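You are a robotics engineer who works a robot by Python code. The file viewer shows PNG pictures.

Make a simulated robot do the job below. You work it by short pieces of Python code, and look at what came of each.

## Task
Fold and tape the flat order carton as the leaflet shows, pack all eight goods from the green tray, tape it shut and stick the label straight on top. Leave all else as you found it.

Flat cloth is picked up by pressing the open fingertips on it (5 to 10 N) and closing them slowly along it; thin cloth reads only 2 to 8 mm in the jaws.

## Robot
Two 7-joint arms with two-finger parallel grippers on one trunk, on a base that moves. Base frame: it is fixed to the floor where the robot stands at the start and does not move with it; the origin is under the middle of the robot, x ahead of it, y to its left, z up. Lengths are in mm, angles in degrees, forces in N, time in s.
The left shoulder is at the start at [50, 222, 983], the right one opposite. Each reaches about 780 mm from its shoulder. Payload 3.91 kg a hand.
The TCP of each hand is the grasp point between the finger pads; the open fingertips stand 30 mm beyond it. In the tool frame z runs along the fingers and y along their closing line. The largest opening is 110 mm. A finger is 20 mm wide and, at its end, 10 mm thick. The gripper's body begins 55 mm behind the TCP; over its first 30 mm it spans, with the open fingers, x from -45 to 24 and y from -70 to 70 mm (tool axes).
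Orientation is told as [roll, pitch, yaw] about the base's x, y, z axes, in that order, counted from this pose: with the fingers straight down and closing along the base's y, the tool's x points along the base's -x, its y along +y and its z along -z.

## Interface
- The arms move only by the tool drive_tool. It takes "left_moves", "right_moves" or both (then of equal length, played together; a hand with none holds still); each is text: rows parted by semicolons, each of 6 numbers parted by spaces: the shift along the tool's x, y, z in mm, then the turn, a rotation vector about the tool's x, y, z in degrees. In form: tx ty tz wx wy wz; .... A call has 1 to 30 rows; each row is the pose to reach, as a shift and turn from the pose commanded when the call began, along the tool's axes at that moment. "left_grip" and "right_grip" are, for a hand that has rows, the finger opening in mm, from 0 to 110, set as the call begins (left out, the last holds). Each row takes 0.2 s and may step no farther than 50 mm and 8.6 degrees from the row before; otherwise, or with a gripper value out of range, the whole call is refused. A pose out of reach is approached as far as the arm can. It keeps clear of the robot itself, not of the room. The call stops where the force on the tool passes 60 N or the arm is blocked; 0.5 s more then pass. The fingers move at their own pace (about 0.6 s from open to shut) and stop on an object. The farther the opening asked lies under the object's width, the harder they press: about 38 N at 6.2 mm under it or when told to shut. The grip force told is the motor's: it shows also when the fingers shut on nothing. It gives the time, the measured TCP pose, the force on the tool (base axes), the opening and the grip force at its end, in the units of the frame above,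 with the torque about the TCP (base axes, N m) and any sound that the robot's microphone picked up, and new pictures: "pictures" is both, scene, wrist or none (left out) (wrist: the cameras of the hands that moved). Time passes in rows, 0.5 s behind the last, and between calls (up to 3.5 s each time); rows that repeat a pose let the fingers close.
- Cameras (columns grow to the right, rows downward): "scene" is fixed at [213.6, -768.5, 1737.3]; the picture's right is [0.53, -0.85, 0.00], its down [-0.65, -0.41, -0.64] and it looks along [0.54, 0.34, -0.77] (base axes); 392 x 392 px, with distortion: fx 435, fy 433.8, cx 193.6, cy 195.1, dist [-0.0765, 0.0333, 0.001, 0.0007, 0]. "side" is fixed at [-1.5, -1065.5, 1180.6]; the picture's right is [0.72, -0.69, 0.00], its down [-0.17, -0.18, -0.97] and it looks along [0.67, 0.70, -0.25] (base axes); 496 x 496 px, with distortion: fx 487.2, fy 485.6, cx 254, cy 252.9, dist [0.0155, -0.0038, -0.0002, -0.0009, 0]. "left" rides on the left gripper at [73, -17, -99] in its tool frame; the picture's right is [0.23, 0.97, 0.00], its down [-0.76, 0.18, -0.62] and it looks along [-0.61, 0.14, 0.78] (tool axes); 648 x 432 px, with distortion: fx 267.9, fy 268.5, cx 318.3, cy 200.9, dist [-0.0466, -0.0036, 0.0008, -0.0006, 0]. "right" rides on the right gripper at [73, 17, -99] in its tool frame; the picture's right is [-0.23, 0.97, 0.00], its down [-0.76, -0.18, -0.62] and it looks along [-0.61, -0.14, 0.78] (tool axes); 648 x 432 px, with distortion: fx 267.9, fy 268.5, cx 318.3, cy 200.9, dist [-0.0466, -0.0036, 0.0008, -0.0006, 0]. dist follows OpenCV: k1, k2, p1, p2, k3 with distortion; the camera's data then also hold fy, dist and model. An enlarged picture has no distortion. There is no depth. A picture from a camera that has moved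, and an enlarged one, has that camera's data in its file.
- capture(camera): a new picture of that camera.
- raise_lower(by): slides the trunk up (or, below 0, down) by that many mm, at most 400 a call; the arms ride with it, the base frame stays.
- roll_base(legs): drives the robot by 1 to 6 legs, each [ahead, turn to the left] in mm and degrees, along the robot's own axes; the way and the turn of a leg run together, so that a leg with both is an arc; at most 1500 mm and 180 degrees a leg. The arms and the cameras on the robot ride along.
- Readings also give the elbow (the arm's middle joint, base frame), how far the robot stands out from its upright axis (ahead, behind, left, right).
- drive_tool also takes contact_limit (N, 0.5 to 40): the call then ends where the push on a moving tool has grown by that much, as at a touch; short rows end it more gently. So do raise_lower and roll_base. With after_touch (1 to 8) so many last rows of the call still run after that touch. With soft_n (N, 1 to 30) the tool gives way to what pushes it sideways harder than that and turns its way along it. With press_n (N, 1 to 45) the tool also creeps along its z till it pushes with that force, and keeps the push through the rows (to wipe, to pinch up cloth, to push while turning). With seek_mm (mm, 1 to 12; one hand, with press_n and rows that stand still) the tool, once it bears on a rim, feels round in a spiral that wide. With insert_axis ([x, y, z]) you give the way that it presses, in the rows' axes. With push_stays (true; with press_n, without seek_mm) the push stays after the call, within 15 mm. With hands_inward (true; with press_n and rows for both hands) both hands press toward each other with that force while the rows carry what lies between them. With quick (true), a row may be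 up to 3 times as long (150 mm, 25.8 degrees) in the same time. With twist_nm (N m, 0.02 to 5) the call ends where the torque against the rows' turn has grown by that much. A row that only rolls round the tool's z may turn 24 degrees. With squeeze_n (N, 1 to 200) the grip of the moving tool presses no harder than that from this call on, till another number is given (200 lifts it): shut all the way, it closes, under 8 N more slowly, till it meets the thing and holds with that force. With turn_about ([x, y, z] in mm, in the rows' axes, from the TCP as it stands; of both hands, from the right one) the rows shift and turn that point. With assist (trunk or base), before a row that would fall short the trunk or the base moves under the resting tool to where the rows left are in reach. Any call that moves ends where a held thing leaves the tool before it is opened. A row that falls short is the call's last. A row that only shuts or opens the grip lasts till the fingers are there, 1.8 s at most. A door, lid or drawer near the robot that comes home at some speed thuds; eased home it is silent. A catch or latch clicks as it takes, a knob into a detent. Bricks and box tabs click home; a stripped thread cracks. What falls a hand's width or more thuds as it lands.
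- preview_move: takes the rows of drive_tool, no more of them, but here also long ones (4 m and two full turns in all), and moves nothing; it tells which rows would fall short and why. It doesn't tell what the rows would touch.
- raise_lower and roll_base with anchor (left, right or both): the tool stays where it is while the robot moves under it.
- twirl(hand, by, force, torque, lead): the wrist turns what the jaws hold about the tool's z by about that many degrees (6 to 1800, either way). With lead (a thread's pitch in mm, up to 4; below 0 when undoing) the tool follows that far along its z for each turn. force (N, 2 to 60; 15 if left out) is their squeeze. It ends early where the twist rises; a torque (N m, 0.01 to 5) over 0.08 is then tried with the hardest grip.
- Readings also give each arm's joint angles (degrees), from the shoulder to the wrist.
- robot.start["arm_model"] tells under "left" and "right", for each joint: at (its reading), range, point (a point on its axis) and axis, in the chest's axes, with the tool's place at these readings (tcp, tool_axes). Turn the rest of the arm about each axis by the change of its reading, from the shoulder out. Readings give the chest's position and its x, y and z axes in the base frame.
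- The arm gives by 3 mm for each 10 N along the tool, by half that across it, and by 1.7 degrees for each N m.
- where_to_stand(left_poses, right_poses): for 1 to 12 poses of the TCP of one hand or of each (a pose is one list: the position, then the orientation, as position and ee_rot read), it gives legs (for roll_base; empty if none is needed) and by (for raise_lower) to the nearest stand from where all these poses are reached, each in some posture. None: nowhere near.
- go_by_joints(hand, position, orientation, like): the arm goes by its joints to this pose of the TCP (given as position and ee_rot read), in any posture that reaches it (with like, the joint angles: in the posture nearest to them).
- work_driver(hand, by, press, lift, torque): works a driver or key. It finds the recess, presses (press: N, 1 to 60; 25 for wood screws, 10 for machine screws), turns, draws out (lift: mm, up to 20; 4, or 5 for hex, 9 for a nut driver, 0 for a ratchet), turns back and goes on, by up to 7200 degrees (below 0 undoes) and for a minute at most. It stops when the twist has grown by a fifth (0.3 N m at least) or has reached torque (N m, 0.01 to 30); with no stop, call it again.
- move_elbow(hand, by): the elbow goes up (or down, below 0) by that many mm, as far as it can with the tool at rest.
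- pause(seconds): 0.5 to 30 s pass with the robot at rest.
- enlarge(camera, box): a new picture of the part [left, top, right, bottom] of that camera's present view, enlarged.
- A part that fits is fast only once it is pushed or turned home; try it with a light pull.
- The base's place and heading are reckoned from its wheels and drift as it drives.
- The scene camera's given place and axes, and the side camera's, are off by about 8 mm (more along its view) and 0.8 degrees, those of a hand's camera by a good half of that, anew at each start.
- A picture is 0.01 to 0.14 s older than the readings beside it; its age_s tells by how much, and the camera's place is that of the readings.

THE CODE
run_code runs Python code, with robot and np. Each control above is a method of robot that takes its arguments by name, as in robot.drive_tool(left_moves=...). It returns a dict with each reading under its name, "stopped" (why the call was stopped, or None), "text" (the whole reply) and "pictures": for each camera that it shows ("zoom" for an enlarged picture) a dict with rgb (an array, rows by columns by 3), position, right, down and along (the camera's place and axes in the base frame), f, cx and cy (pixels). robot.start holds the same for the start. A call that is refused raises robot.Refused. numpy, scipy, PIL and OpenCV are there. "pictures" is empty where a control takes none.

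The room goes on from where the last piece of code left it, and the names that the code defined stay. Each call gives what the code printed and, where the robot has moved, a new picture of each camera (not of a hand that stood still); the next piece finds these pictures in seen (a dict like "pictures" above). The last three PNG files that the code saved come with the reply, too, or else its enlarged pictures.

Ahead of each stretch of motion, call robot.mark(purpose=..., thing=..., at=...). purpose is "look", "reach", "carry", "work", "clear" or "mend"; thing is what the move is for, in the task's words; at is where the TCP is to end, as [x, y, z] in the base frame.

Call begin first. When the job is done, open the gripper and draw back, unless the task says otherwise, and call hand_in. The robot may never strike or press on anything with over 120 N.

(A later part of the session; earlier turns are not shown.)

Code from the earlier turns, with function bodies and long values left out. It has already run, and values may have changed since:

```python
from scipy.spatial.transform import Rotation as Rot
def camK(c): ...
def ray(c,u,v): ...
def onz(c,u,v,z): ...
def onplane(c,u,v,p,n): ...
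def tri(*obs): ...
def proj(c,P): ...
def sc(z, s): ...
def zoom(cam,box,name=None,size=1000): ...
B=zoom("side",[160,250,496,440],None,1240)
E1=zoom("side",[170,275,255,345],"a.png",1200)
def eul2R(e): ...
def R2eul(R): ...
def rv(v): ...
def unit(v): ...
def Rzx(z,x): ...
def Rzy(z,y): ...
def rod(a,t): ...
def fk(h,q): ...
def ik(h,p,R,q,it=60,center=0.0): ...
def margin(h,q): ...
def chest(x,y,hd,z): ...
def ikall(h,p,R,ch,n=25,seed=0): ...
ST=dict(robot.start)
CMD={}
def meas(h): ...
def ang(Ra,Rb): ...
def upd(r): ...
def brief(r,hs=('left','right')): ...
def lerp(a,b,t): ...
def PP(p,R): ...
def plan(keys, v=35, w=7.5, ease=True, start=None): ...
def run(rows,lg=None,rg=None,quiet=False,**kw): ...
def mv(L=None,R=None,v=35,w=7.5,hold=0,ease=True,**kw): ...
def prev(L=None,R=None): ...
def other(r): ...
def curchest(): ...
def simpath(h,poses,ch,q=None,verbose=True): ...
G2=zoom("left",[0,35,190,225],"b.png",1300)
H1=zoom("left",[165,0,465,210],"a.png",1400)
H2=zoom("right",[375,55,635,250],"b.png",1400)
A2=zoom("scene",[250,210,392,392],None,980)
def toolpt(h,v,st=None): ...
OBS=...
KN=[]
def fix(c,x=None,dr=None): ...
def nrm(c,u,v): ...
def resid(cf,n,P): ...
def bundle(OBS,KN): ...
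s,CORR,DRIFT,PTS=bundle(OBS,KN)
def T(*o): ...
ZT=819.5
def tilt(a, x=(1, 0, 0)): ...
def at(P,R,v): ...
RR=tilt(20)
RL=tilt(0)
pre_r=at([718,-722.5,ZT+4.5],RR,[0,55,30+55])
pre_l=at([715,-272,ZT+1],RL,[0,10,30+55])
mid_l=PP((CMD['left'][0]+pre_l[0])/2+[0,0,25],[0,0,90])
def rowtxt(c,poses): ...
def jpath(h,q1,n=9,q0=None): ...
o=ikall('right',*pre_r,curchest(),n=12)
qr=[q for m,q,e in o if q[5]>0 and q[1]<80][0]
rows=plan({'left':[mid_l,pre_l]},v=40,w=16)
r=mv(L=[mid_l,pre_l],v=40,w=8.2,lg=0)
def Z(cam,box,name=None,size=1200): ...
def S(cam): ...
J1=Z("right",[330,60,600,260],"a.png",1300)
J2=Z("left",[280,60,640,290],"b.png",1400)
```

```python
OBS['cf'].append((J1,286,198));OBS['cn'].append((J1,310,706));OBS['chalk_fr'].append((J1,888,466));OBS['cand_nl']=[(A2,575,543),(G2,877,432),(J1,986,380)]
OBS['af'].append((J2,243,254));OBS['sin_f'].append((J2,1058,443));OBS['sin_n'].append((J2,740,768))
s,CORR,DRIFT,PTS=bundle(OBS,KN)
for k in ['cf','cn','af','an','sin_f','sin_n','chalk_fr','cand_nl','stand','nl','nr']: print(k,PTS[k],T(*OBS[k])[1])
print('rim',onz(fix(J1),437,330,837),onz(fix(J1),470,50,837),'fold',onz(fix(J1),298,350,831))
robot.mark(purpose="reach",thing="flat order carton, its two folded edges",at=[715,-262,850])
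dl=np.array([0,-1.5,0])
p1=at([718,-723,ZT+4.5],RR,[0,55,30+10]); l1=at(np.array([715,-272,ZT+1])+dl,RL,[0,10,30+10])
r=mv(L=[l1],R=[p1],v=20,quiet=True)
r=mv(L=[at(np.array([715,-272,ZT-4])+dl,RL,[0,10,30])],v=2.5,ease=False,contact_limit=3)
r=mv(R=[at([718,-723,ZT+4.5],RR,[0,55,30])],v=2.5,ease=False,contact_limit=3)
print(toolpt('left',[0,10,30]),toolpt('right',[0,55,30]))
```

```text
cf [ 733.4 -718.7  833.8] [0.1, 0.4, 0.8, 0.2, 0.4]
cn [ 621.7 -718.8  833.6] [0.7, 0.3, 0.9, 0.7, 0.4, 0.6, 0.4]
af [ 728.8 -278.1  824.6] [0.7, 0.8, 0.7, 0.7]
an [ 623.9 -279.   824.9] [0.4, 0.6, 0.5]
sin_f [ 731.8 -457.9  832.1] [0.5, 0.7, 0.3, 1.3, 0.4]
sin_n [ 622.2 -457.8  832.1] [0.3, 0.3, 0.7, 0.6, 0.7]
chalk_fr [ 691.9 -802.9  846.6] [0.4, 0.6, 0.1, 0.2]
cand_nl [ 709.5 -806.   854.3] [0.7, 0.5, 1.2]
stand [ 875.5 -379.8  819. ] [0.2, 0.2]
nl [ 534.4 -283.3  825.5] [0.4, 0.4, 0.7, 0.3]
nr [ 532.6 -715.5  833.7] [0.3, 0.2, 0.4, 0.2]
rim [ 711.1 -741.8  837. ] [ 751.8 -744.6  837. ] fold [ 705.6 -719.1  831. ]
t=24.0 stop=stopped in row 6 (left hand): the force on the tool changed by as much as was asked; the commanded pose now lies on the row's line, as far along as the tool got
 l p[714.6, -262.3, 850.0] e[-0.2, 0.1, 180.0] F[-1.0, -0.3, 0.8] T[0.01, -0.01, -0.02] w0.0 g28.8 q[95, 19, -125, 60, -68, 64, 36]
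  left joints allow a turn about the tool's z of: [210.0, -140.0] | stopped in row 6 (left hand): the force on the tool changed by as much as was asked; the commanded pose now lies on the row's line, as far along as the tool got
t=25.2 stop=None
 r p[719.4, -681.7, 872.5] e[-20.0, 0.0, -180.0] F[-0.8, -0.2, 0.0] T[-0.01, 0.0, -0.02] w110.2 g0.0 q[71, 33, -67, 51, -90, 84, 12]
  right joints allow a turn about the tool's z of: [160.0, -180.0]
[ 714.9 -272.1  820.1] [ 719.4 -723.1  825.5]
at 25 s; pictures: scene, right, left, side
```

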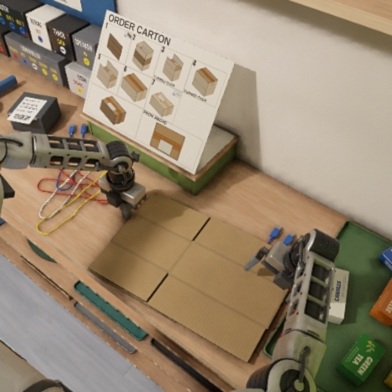

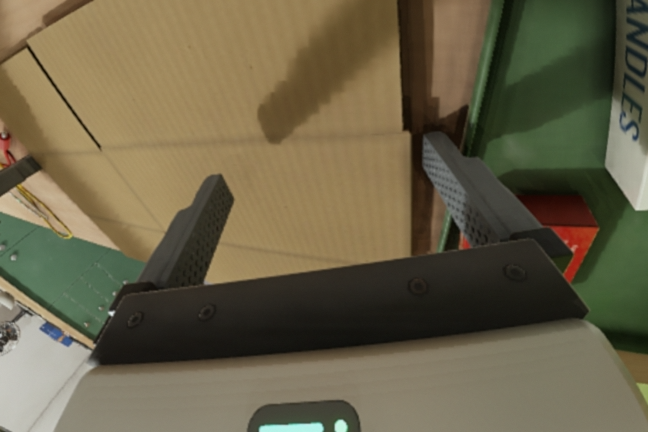

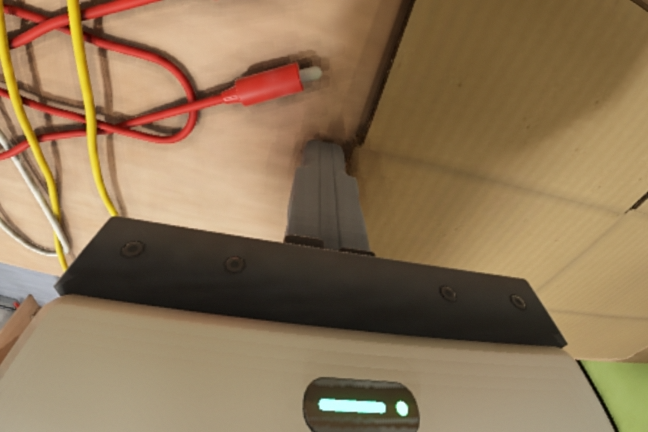

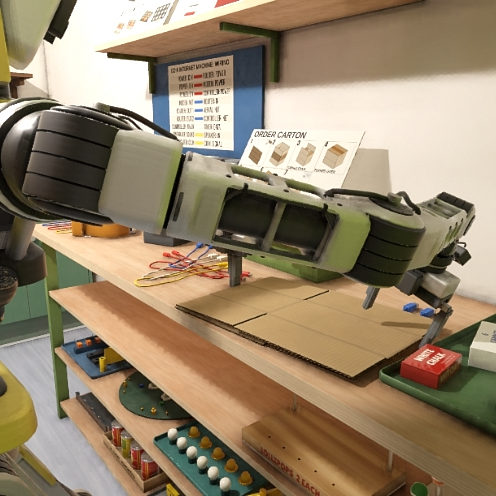

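```python
ZT=820
def sh(h,d,R=None): return (CMD[h][0]+np.array(d,float),CMD[h][1] if R is None else R)
robot.mark(purpose="work",thing="flat order carton: squeeze it open",at=[718,-668,880])
r=mv(L=[sh('left',[0,-4.5,0.2]),sh('left',[0,-4.5,0.2])],R=[sh('right',[0,5,-0.5]),sh('right',[0,13,8])],v=2.5,ease=False,contact_limit=20,hold=2)
```

```text
t=27.2 stop=None
 l p[716.2, -265.7, 849.9] e[-0.5, 0.1, -180.0] F[-0.8, 3.6, 0.7] T[0.1, 0.01, 0.04] w0.0 g28.7 q[95, 18, -125, 60, -68, 64, 37]
 r p[718.8, -672.7, 878.8] e[-19.6, -0.3, -180.0] F[-0.1, -3.8, -1.6] T[-0.15, 0.0, 0.01] w110.2 g0.5 q[71, 33, -68, 52, -90, 85, 14]
  left joints allow a turn about the tool's z of: [210.0, -140.0] | right joints allow a turn about the tool's z of: [150.0, -180.0]
at 27 s; pictures: scene, right, left, side
```

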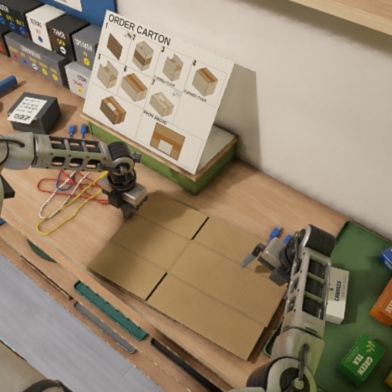

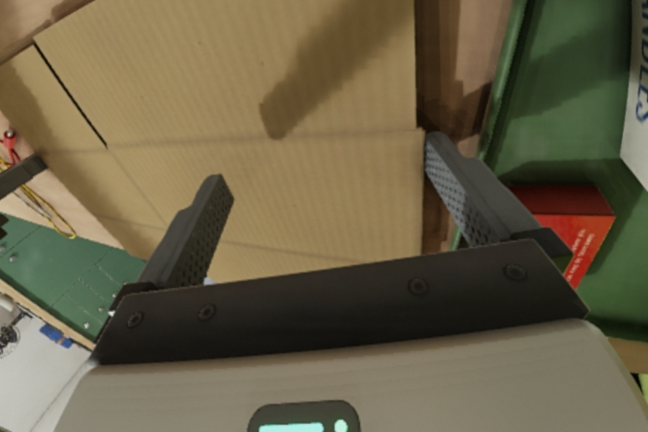

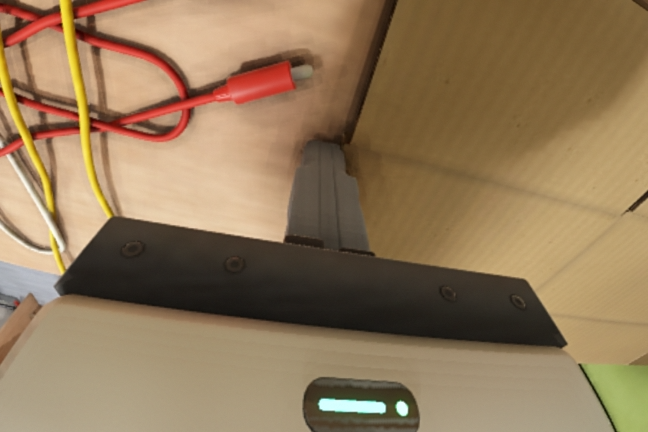

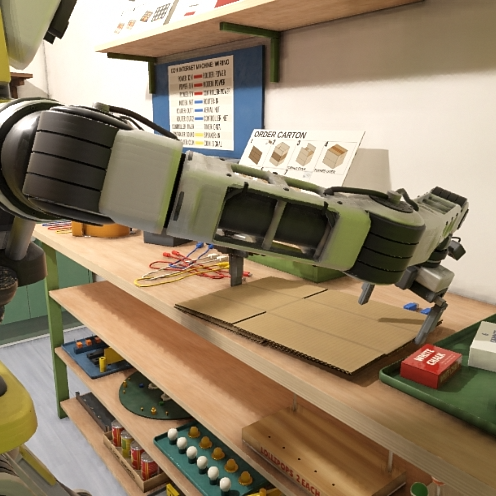

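```python
K1=Z("side",[170,250,450,400],"a.png",1400)
print(CMD['right'][0],CMD['left'][0],toolpt('right',[0,55,30]))
```

```text
[ 718.  -668.6  879. ] [ 714.6 -266.8  850.2] [ 718.6 -714.4  832.1]
at 27 s; pictures: a.png
```

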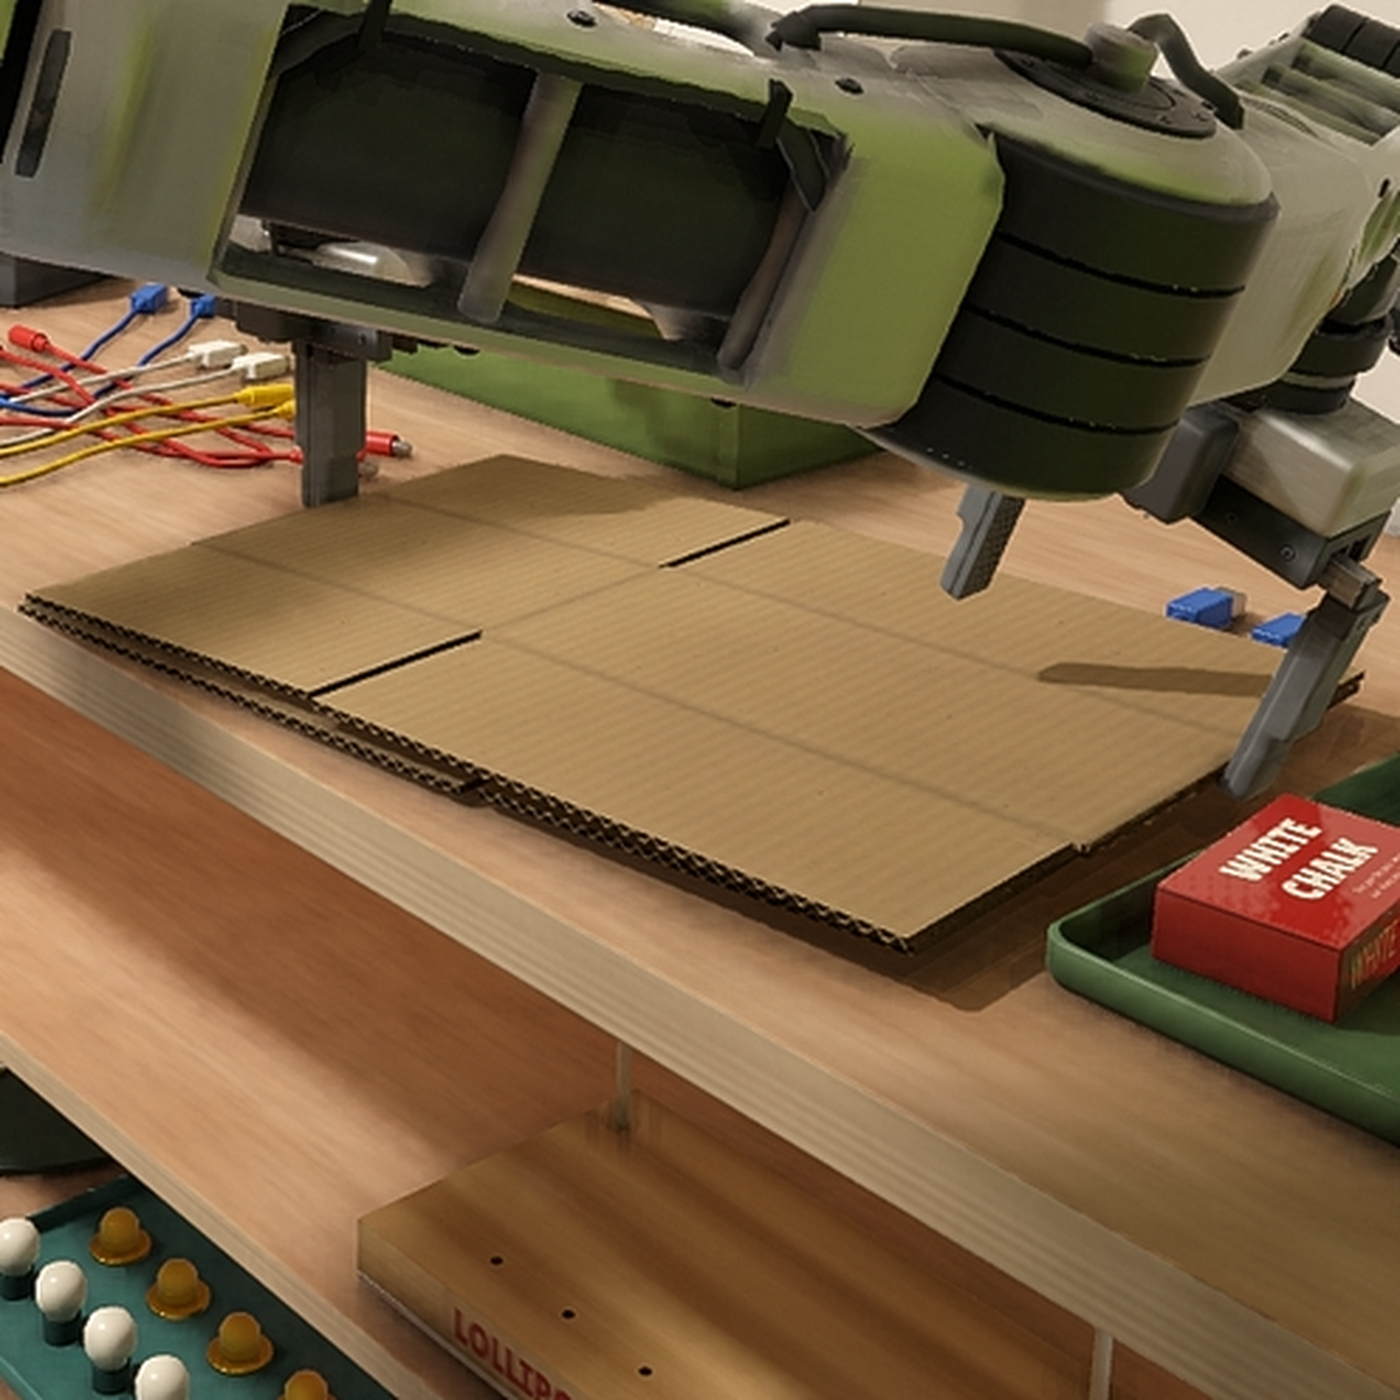

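```python
W=178.5; LL=260
def arcC(t): t=np.radians(t); return np.array([0,-W*np.cos(t),W*np.sin(t)])
base=CMD['right'][0]-arcC(4.5)
ths=np.linspace(4.5,30,11)[1:]
lead=[1.5,2.5,3,3,2.5,2,1,0.5,0,-1]
rows={'right':[(base+arcC(t)+[0,l,0],RR) for t,l in zip(ths,lead)]}
rows['right']+=[rows['right'][-1]]*2
robot.mark(purpose="work",thing="flat order carton: squeeze it open",at=rows['right'][-1][0].tolist())
r=run(rows,contact_limit=25); brief(r,['left'])
K1=Z("side",[150,200,450,400],"a.png",1200)
```

```text
t=30.9 stop=None
 r p[718.9, -656.6, 956.4] e[-18.0, -0.2, 179.7] F[0.6, -15.5, 2.1] T[-0.82, 0.0, 0.05] w110.3 g0.0 q[78, 33, -67, 58, -90, 92, 22]
  right joints allow a turn about the tool's z of: [150.0, -190.0]
t=30.9 stop=None
 l p[716.7, -259.5, 851.0] e[-0.9, 0.0, -179.6] F[-0.6, 12.1, 1.5] T[0.31, 0.02, 0.0] w0.0 g28.1 q[95, 18, -125, 60, -68, 65, 36]
  right joints allow a turn about the tool's z of: [150.0, -190.0]
at 31 s; pictures: scene, right, left, side, a.png
```

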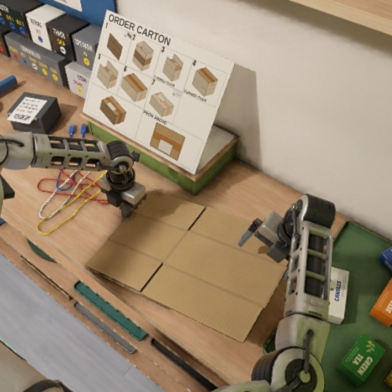

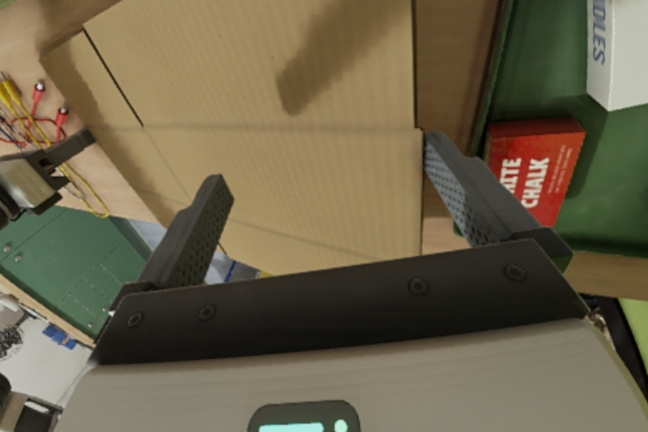

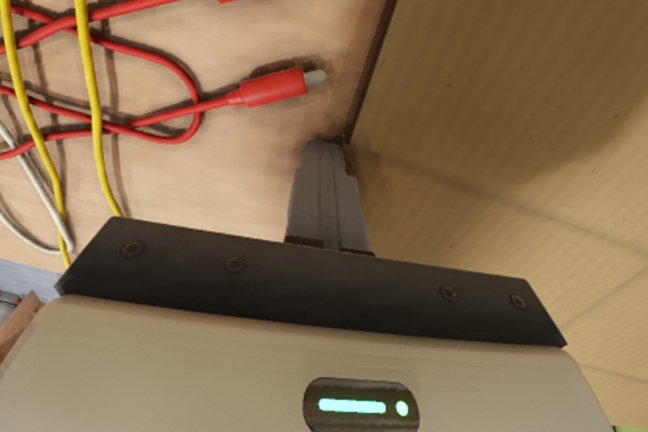

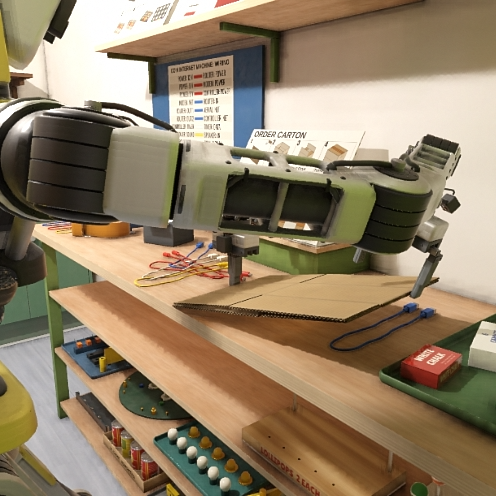

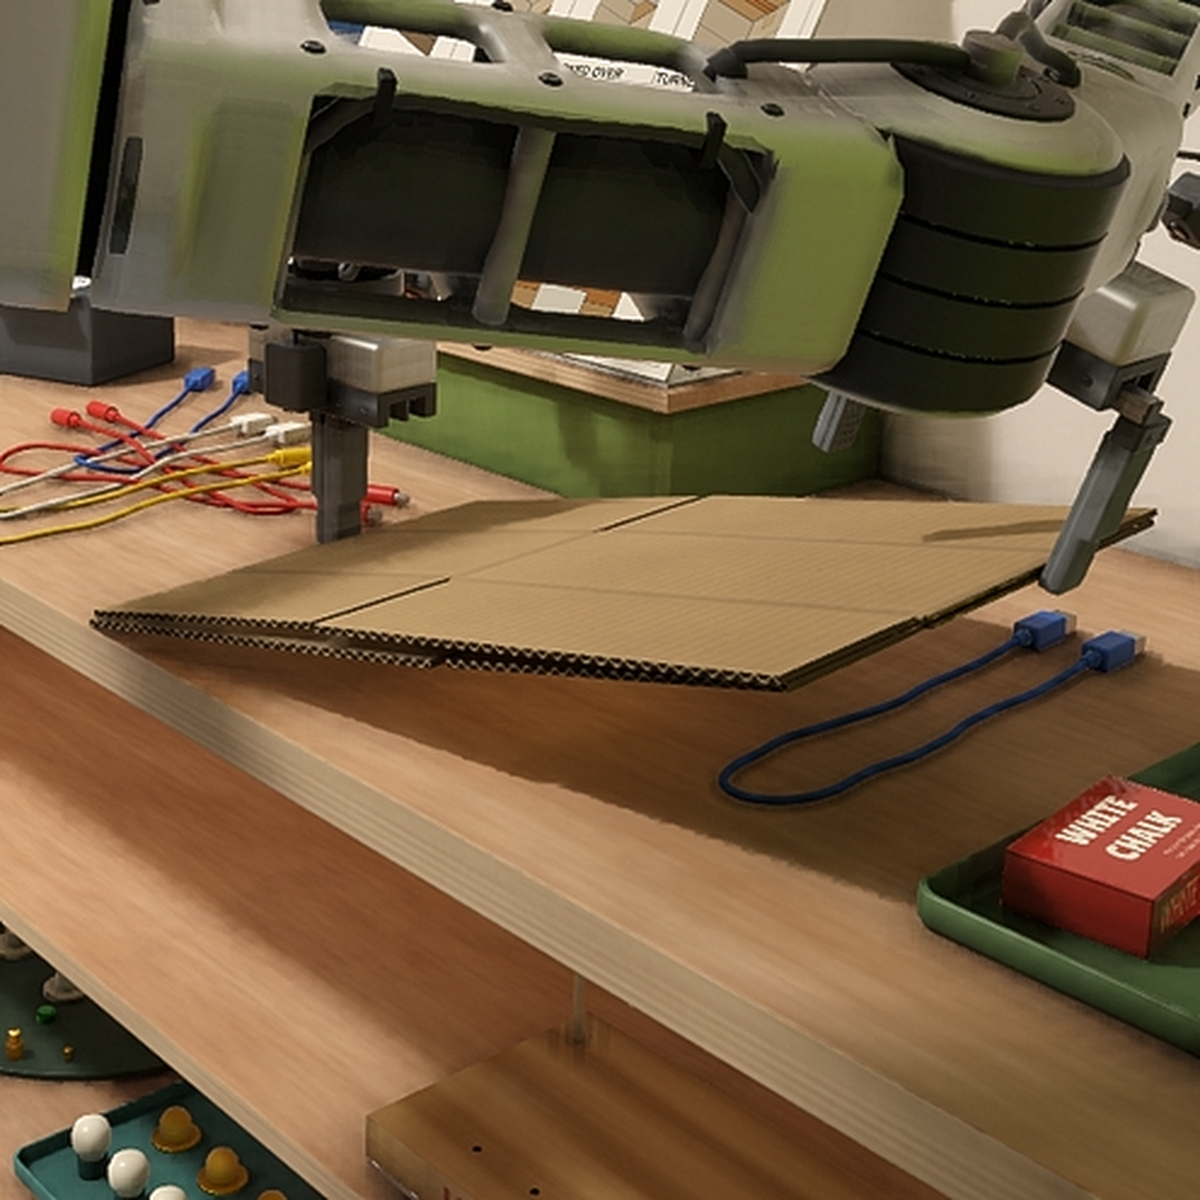

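```python
K2=Z("side",[168,275,288,345],"a.png",1400)
for c,(u,v) in [(E1,(887,823)),(E1,(900,917))]: print(onplane(fix(c),u,v,[534,0,0],[1,0,0]))
print(CMD['right'][0],CMD['left'][0],toolpt('right',[0,55,30]),toolpt('left',[0,10,30]))
```

```text
[ 534.  -457.1  831.8]
[ 534.  -459.5  819.6]
[ 718.  -646.2  954.2] [ 714.6 -266.8  850.2] [ 718.5 -699.6  910.9] [ 716.8 -269.   820.8]
at 31 s; pictures: a.png
```

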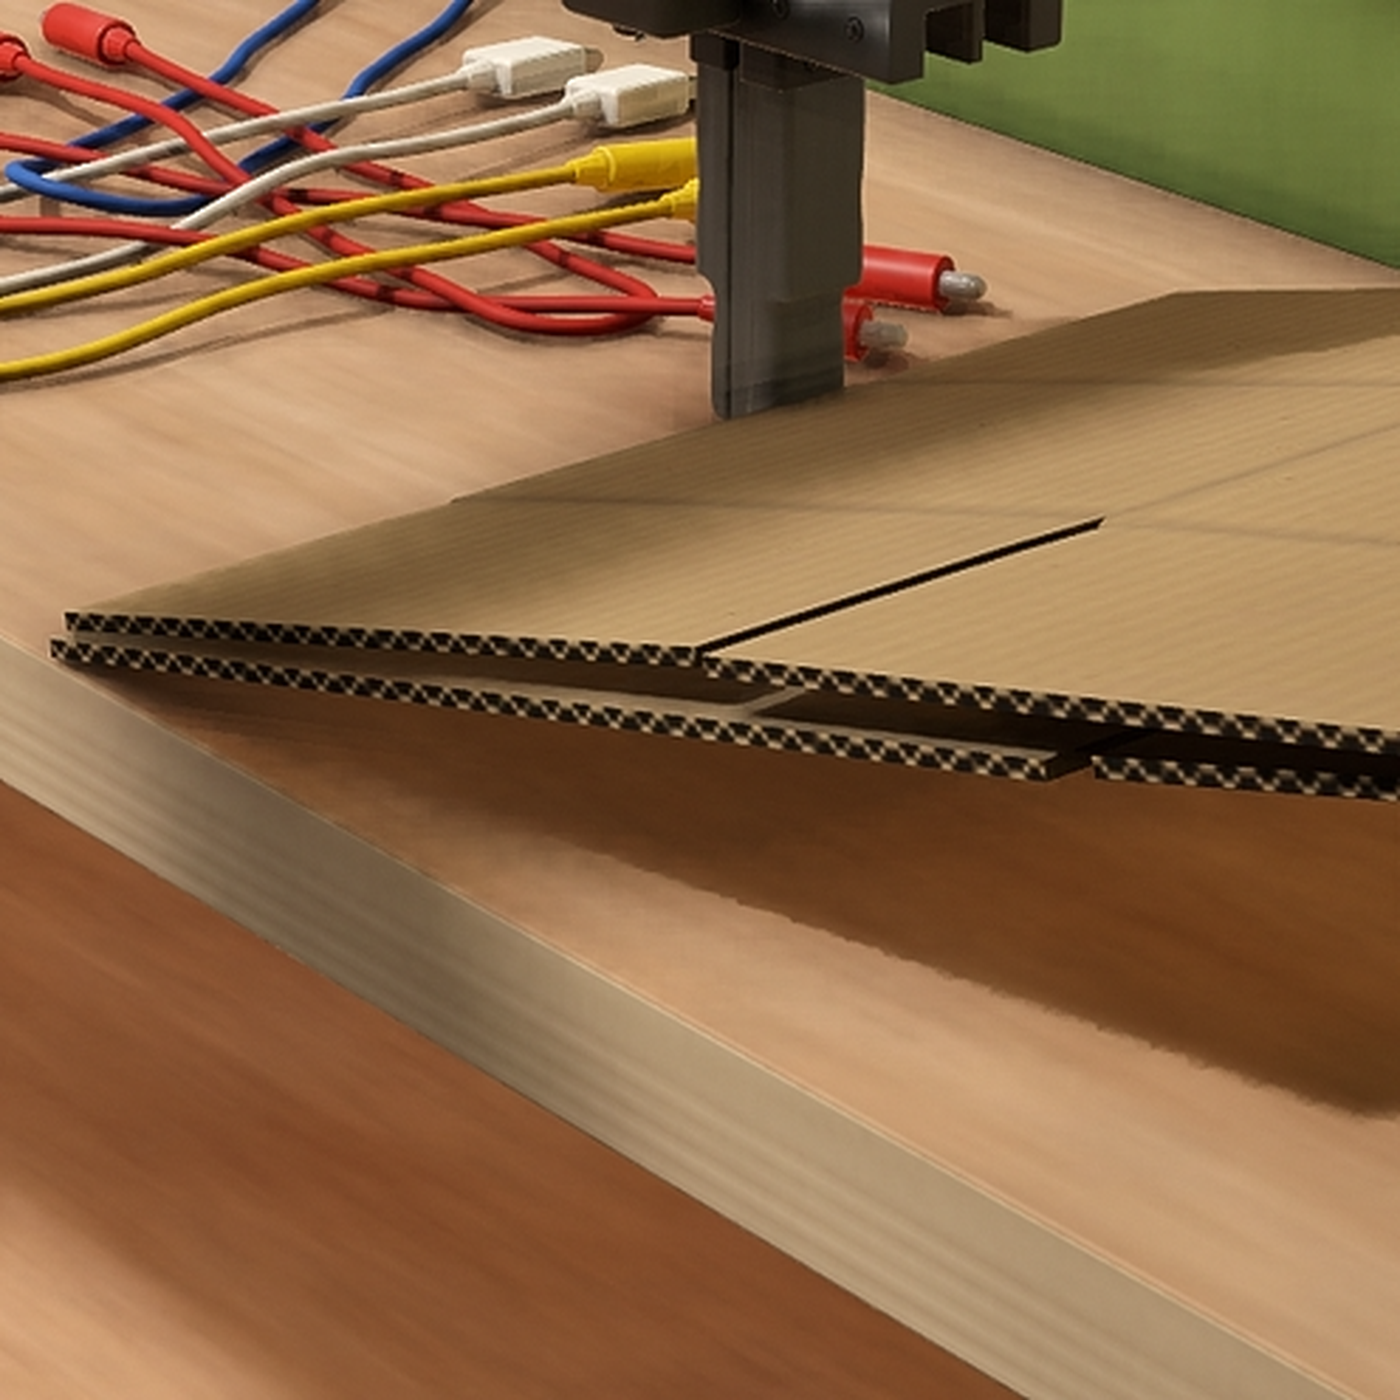

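```python
K1['cam']='side'
for c,u,v in [(H1,415,0),(H1,715,120),(H1,1400,372),(H2,0,268),(H2,700,170),(H2,1400,62),(B,0,480),(B,1240,1140)]: print('edge',onz(fix(c),u,v,ZT))
for u,v in [(722,782),(760,745),(790,800),(1040,632),(1110,652),(900,700)]: print('cable',onz(fix(K1),u,v,ZT+2))
XZ=lambda pitch: np.array([np.cos(np.radians(pitch)),0,-np.sin(np.radians(pitch))])
for bx in (147,60):
 for cz in (1145,):
  ch=chest(bx,-417,-1.5,cz);print('chest',bx,cz)
  for h,p,R in [('right',[465,-640,830],Rzx(XZ(0),[0,-1,0])),('right',[480,-640,880],Rzx(XZ(35),[0,-1,0])),('left',[505,-466,845],Rzx(XZ(10),[0,1,0])),('left',[480,-272,910],Rzx(XZ(0),[0,0,1])),('right',[480,-532,910],Rzx(XZ(0),[0,0,1])),('right',[670,-532,1085],tilt(0)),('left',[670,-272,1085],tilt(0))]:
    o=ikall(h,p,R,ch,n=10)
    print(h,p,[(m,q.round().tolist(),el.round().tolist()) for m,q,el in o[:3]])
```

```text
edge [ 495.5 -616.   820. ]
edge [ 507.6 -512.4  820. ]
edge [ 533.2 -232.7  820. ]
edge [ 484.6 -755.7  820. ]
edge [ 512.2 -480.7  820. ]
edge [ 533.5 -231.6  820. ]
edge [ 530.1 -229.5  820. ]
edge [ 481.2 -933.   820. ]
cable [ 613.8 -615.4  822. ]
cable [ 656.4 -604.2  822. ]
cable [ 620.5 -645.4  822. ]
cable [ 874.8 -620.7  822. ]
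cable [ 874.9 -658.7  822. ]
cable [ 745.5 -619.4  822. ]
chest 147 1145
right [465, -640, 830] [(24, [-32.0, 40.0, -32.0, 120.0, -97.0, -46.0, 25.0], [77.0, -821.0, 937.0]), (23, [-43.0, 12.0, -8.0, 120.0, 43.0, 18.0, -129.0], [5.0, -693.0, 918.0]), (22, [-44.0, -1.0, 0.0, 120.0, -11.0, 14.0, -80.0], [-0.0, -628.0, 916.0])]
right [480, -640, 880] []
left [505, -466, 845] [(12, [-21.0, -11.0, -46.0, 103.0, -93.0, -45.0, -18.0], [109.0, -267.0, 871.0]), (9, [-8.0, -1.0, -59.0, 103.0, 99.0, 62.0, 163.0], [172.0, -219.0, 849.0])]
left [480, -272, 910] [(9, [-46.0, -8.0, -14.0, 135.0, -100.0, -6.0, -96.0], [4.0, -238.0, 927.0]), (9, [33.0, 48.0, -103.0, 135.0, 114.0, 98.0, 97.0], [320.0, 10.0, 964.0]), (9, [-11.0, 43.0, -57.0, 135.0, 103.0, 68.0, 87.0], [176.0, -7.0, 916.0])]
right [480, -532, 910] [(13, [-10.0, 33.0, -58.0, 131.0, 103.0, 63.0, 81.0], [155.0, -786.0, 887.0]), (12, [-43.0, -8.0, -23.0, 132.0, -96.0, -10.0, -105.0], [7.0, -588.0, 916.0]), (12, [-43.0, -8.0, -22.0, 132.0, 83.0, 9.0, 76.0], [6.0, -585.0, 917.0])]
right [670, -532, 1085] [(21, [125.0, 14.0, -126.0, 68.0, -49.0, 82.0, 39.0], [438.0, -701.0, 1302.0]), (17, [108.0, 20.0, -94.0, 68.0, 105.0, -98.0, -133.0], [463.0, -728.0, 1230.0]), (8, [98.0, 19.0, -78.0, 68.0, -88.0, 107.0, 49.0], [473.0, -726.0, 1191.0])]
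left [670, -272, 1085] [(23, [125.0, 24.0, -124.0, 74.0, -54.0, 83.0, 40.0], [440.0, -99.0, 1297.0]), (17, [108.0, 29.0, -95.0, 74.0, 104.0, -98.0, -133.0], [463.0, -76.0, 1229.0]), (7, [98.0, 28.0, -77.0, 74.0, -88.0, 108.0, 49.0], [474.0, -79.0, 1186.0])]
chest 60 1145
right [465, -640, 830] [(31, [-16.0, 35.0, -31.0, 113.0, -84.0, -38.0, 17.0], [46.0, -801.0, 900.0]), (29, [49.0, 51.0, -116.0, 113.0, -59.0, -86.0, 35.0], [244.0, -865.0, 1008.0]), (27, [-26.0, 4.0, -4.0, 113.0, 42.0, 5.0, -130.0], [-10.0, -656.0, 870.0])]
right [480, -640, 880] [(11, [-10.0, -9.0, 3.0, 133.0, -0.0, -68.0, -100.0], [74.0, -595.0, 852.0]), (11, [-2.0, 36.0, -22.0, 133.0, -0.0, -68.0, -50.0], [108.0, -809.0, 899.0])]
left [505, -466, 845] [(12, [0.0, -7.0, -48.0, 94.0, 106.0, 52.0, 160.0], [130.0, -249.0, 852.0]), (10, [-6.0, -13.0, -41.0, 94.0, -81.0, -44.0, -23.0], [101.0, -277.0, 858.0]), (2, [87.0, -19.0, -145.0, 94.0, -159.0, 99.0, -121.0], [388.0, -313.0, 1112.0])]
left [480, -272, 910] [(18, [-9.0, 29.0, -38.0, 126.0, 116.0, 49.0, 77.0], [94.0, -62.0, 879.0]), (18, [-23.0, 2.0, -17.0, 126.0, -57.0, -21.0, -130.0], [17.0, -191.0, 864.0]), (18, [0.0, 37.0, -48.0, 126.0, -63.0, -59.0, -97.0], [134.0, -30.0, 898.0])]
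right [480, -532, 910] [(22, [-6.0, 20.0, -41.0, 122.0, 114.0, 47.0, 71.0], [87.0, -731.0, 861.0]), (22, [-20.0, -1.0, -24.0, 122.0, -63.0, -23.0, -128.0], [22.0, -625.0, 859.0]), (22, [2.0, 28.0, -51.0, 122.0, -64.0, -57.0, -103.0], [124.0, -766.0, 875.0])]
right [670, -532, 1085] []
left [670, -272, 1085] [(21, [112.0, 6.0, -126.0, 32.0, -50.0, 93.0, 20.0], [396.0, -186.0, 1247.0]), (14, [105.0, 9.0, -96.0, 32.0, 101.0, -101.0, -156.0], [404.0, -175.0, 1219.0]), (8, [98.0, 9.0, -72.0, 32.0, -102.0, 107.0, 24.0], [409.0, -178.0, 1194.0])]
at 31 s; pictures: none, as the robot has not moved
```

```python
robot.mark(purpose="mend",thing="flat order carton: lay it with its flaps over the table's edge",at=[643,-667,875])
l0=CMD['left'][0];r0=CMD['right'][0]
L=[PP(l0+[-30,0,0],RL),PP(l0+[-75,0,0],RL),PP(l0+[-75,0,0],RL)]
R=[PP([r0[0]-30,-656,935],RR),PP([r0[0]-75,-662.5,898],RR),PP([r0[0]-75,-667,874],RR)]
r=mv(L=L,R=R,v=[12,14,8],hold=1)
```

```text
t=33.6 stop=None
 l p[640.4, -265.3, 850.2] e[-0.3, 0.0, -179.9] F[0.5, 5.4, -1.4] T[0.16, -0.04, 0.01] w0.0 g28.7 q[101, 28, -127, 86, -76, 60, 53]
 r p[645.1, -671.2, 874.4] e[-19.5, -0.1, 180.0] F[-1.0, -5.5, -0.4] T[-0.23, 0.02, 0.02] w110.2 g0.2 q[64, 48, -67, 82, -90, 82, 27]
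  left joints allow a turn about the tool's z of: [220.0, -120.0] | right joints allow a turn about the tool's z of: [140.0, -190.0]
at 34 s; pictures: scene, right, left, side
```

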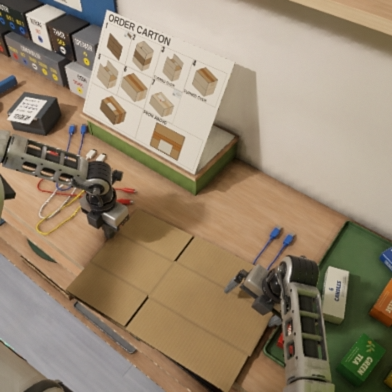

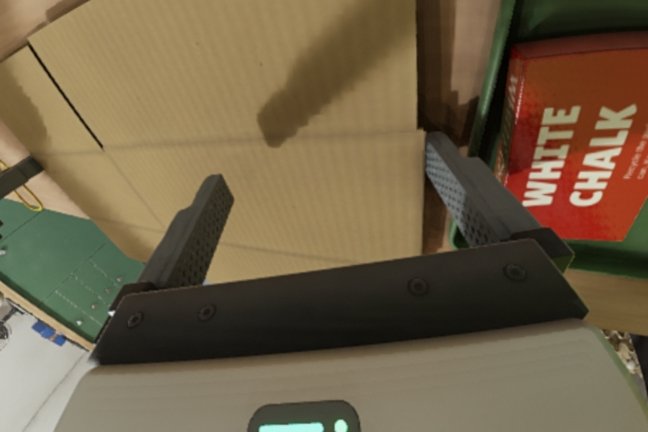

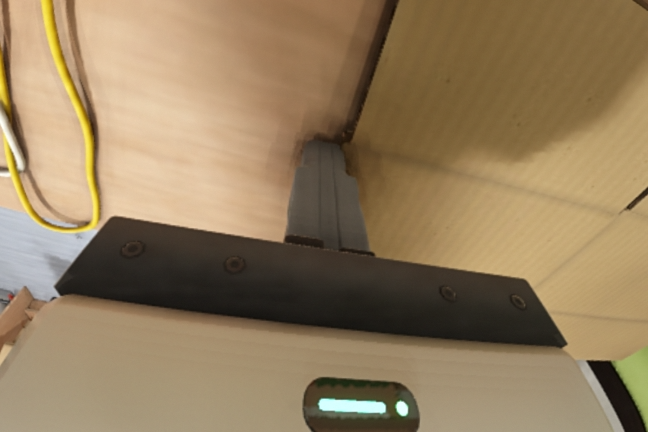

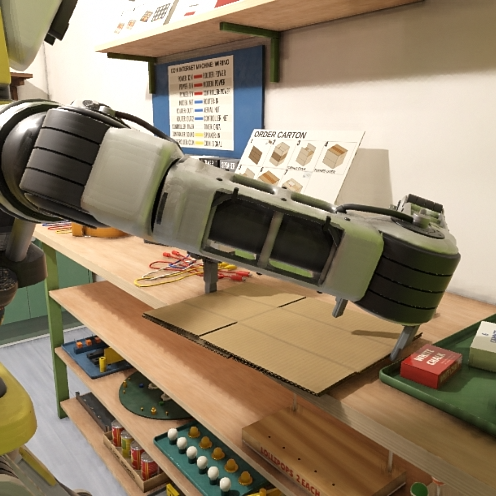

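```python
robot.mark(purpose="clear",thing="flat order carton",at=[620,-690,960])
L=[sh('left',[0,5,1]),sh('left',[0,8,15]),sh('left',[0,8,95])]
R=[sh('right',[0,-6,-1.5]),sh('right',[0,-13,12]),sh('right',[0,-20,90])]
r=mv(L=L,R=R,v=[5,15,35])
robot.mark(purpose="reach",thing="carton's overhanging flaps",at=[460,-640,830])
r=other(robot.roll_base(legs=[[-105,0]]))
def dirv(pitch,yaw): return rv([0,0,yaw])@XZ(pitch)
for cz in (1145,1210):
  ch=curchest(); ch[0][2]=cz; print(cz)
  for h,p,R in [('right',[452,-640,828],Rzx(XZ(0),[0,-1,0])),('right',[465,-640,875],Rzx(XZ(30),[0,-1,0])),('left',[485,-460,845],Rzy(dirv(10,-20),[0,0,1])),('left',[485,-460,845],Rzy(dirv(10,-20),[0,0,-1])),('left',[475,-272,910],Rzx(XZ(0),[0,0,1])),('right',[475,-532,910],Rzx(XZ(0),[0,0,1]))]:
    o=ikall(h,p,R,ch,n=10)
    print(h,p,R[:,0],[(m,q.round().tolist(),el.round().tolist()) for m,q,el in o[:3]])
```

```text
t=35.2 stop=None
 l p[641.1, -257.9, 945.2] e[0.2, 0.1, -179.9] F[0.3, 0.1, 0.4] T[0.0, 0.01, 0.0] w0.0 g28.9 q[111, 32, -122, 90, -71, 70, 51]
 r p[644.4, -687.9, 965.9] e[-20.0, 0.0, -179.9] F[0.6, -0.5, -0.1] T[0.02, -0.01, -0.01] w110.2 g0.0 q[73, 51, -63, 83, -85, 92, 29]
  left joints allow a turn about the tool's z of: [220.0, -130.0] | right joints allow a turn about the tool's z of: [140.0, -200.0]
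t=36.6 stop=None
 l p[536.2, -253.9, 945.5] e[0.2, 0.1, -180.0] F[0.2, 1.0, 0.3] T[0.01, -0.01, 0.0] w0.0 g29.1 q[111, 32, -122, 90, -71, 70, 51]
 r p[540.3, -684.3, 967.1] e[-20.1, -0.2, -179.9] F[0.3, -0.4, 0.1] T[0.02, -0.01, 0.04] w110.2 g0.0 q[73, 51, -63, 83, -85, 92, 29]
base [47.2, -412.0, -1.2] chest [44.4, -414.0, 1142.3] out [605.0, 293.0, 441.0, 510.0]
1145
right [452, -640, 828] [ 0. -1.  0.] [(32, [-16.0, 35.0, -30.0, 112.0, -84.0, -38.0, 18.0], [33.0, -800.0, 901.0]), (29, [49.0, 52.0, -116.0, 112.0, -59.0, -86.0, 36.0], [230.0, -863.0, 1009.0]), (28, [-26.0, 5.0, -3.0, 112.0, 42.0, 6.0, -130.0], [-23.0, -657.0, 870.0])]
right [465, -640, 875] [ 0. -1.  0.] [(12, [-14.0, -2.0, 1.0, 132.0, 1.0, -58.0, -94.0], [38.0, -623.0, 852.0]), (12, [-5.0, 39.0, -23.0, 132.0, -7.0, -61.0, -43.0], [82.0, -818.0, 908.0])]
left [485, -460, 845] [0.3 0.9 0. ] [(26, [-1.0, 3.0, -44.0, 103.0, 129.0, 32.0, 142.0], [106.0, -193.0, 847.0]), (24, [-3.0, 1.0, -42.0, 103.0, -50.0, -30.0, -41.0], [98.0, -202.0, 847.0]), (4, [-16.0, -19.0, -24.0, 103.0, -19.0, -15.0, -95.0], [39.0, -296.0, 872.0])]
left [485, -460, 845] [-0.3 -0.9  0. ] [(22, [49.0, 19.0, -101.0, 103.0, 142.0, 72.0, 10.0], [314.0, -117.0, 953.0]), (15, [-10.0, -8.0, -33.0, 103.0, -43.0, -22.0, 121.0], [65.0, -243.0, 853.0]), (12, [60.0, 16.0, -114.0, 103.0, -31.0, -79.0, -160.0], [349.0, -134.0, 993.0])]
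left [475, -272, 910] [0. 0. 1.] [(20, [-8.0, 26.0, -36.0, 124.0, 117.0, 46.0, 74.0], [79.0, -73.0, 873.0]), (20, [-20.0, 2.0, -18.0, 124.0, -56.0, -22.0, -130.0], [14.0, -185.0, 859.0]), (20, [2.0, 35.0, -48.0, 124.0, -61.0, -58.0, -98.0], [123.0, -33.0, 894.0])]
right [475, -532, 910] [0. 0. 1.] [(23, [-6.0, 19.0, -39.0, 121.0, 116.0, 45.0, 70.0], [75.0, -723.0, 860.0]), (23, [-17.0, 0.0, -23.0, 121.0, -61.0, -24.0, -129.0], [18.0, -628.0, 856.0]), (23, [4.0, 28.0, -50.0, 121.0, -62.0, -56.0, -103.0], [117.0, -764.0, 876.0])]
1210
right [452, -640, 828] [ 0. -1.  0.] [(47, [-11.0, 33.0, -37.0, 97.0, -98.0, -42.0, 35.0], [51.0, -790.0, 957.0]), (36, [-22.0, 13.0, -12.0, 97.0, 45.0, 21.0, -126.0], [-1.0, -697.0, 932.0]), (20, [-23.0, -3.0, 2.0, 97.0, -16.0, 17.0, -77.0], [-8.0, -622.0, 929.0])]
right [465, -640, 875] [ 0. -1.  0.] [(22, [-7.0, 39.0, -29.0, 122.0, -17.0, -50.0, -34.0], [73.0, -818.0, 973.0]), (17, [-18.0, -6.0, 3.0, 122.0, 4.0, -44.0, -100.0], [18.0, -607.0, 922.0]), (2, [-5.0, 42.0, -33.0, 122.0, 162.0, 51.0, 151.0], [82.0, -829.0, 982.0])]
left [485, -460, 845] [0.3 0.9 0. ] [(14, [-10.0, -9.0, -29.0, 90.0, -73.0, -12.0, -29.0], [64.0, -249.0, 919.0]), (10, [-4.0, -0.0, -40.0, 90.0, 107.0, 22.0, 162.0], [93.0, -207.0, 912.0]), (3, [-15.0, -20.0, -18.0, 90.0, 12.0, -2.0, -126.0], [44.0, -298.0, 937.0])]
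left [485, -460, 845] [-0.3 -0.9  0. ] [(11, [44.0, 16.0, -105.0, 90.0, -45.0, -69.0, -161.0], [300.0, -133.0, 998.0]), (7, [-13.0, -16.0, -22.0, 90.0, -54.0, -4.0, 124.0], [49.0, -282.0, 930.0]), (3, [2.0, 6.0, -49.0, 90.0, -70.0, -30.0, 169.0], [123.0, -178.0, 913.0])]
left [475, -272, 910] [0. 0. 1.] [(32, [-1.0, 33.0, -49.0, 112.0, 107.0, 54.0, 95.0], [110.0, -46.0, 951.0]), (32, [3.0, 35.0, -54.0, 112.0, -72.0, -58.0, -83.0], [126.0, -36.0, 958.0]), (14, [-24.0, -9.0, -8.0, 112.0, -110.0, -5.0, -82.0], [-1.0, -242.0, 934.0])]
right [475, -532, 910] [0. 0. 1.] [(35, [-0.0, 25.0, -50.0, 109.0, 105.0, 51.0, 91.0], [99.0, -752.0, 935.0]), (35, [4.0, 29.0, -56.0, 109.0, -72.0, -56.0, -87.0], [119.0, -766.0, 943.0]), (32, [-14.0, 9.0, -29.0, 109.0, -86.0, -29.0, -94.0], [33.0, -673.0, 919.0])]
at 37 s; pictures: scene, right, left, side
```

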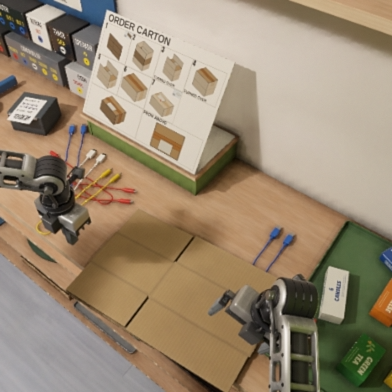

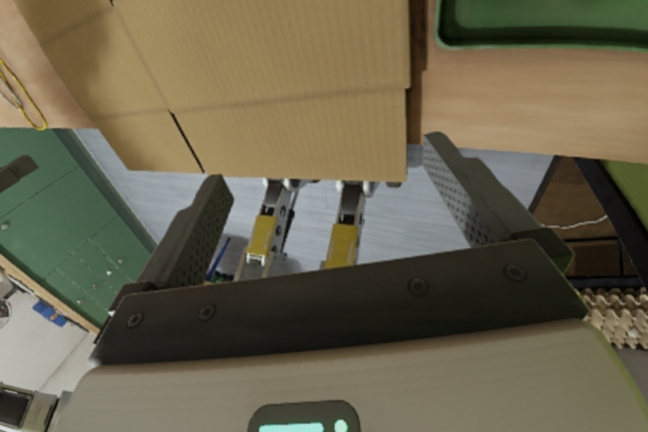

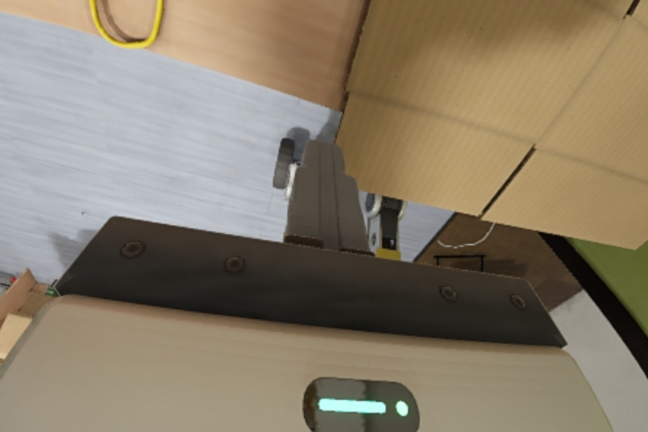

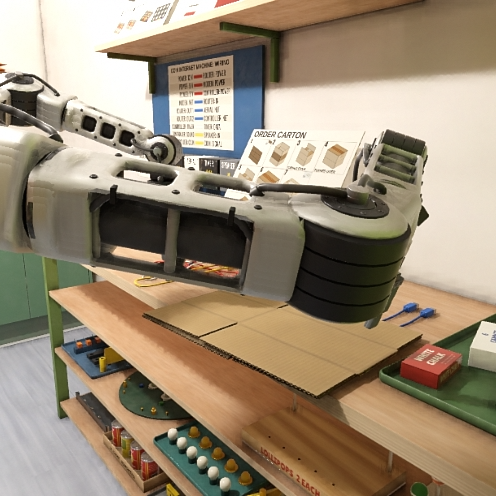

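```python
M1=Z("right",[80,60,460,200],"a.png",1400); M2=Z("left",[310,60,648,280],"b.png",1400)
RP=Rzx(XZ(0),[0,-1,0]); LW=Rzy(dirv(8,-15),[0,0,1])
r_mid=PP([440,-660,930],lerp(CMD['right'],(np.zeros(3),RP),0.6)[1]); r_pre=PP([400,-640,829],RP)
l_mid=PP([440,-330,930],lerp(CMD['left'],(np.zeros(3),LW),0.6)[1]); l_pre=PP([385,-433,860],LW)
rows=plan({'left':[l_mid,l_pre],'right':[r_mid,r_pre]},v=40,w=8.2)
print(len(rows['left']))
for h in rows: simpath(h,rows[h],curchest())
prev(rows['left'],rows['right'])
```

```text
15
left worst [24.3  4.4] min margin 1 q [ -42.  -22.  -27.  118. -163.    3.   39.] elbow [ -73. -309.  928.]
right worst [0. 0.] min margin 8 q [ -36.   14.   -9.  118. -119.  -16.   36.] elbow [ -64. -702.  895.]
left hand would fall short: row 10, 11, 12, 13, 14, 15 (row 10: joint 5 at its end (1 is at the shoulder); short by 22.0 mm and 7.0 degrees; another posture of the arm reaches the last pose; with assist the robot looks for a place from which the rows are in reach)
at 37 s; pictures: scene, side, a.png, b.png
```

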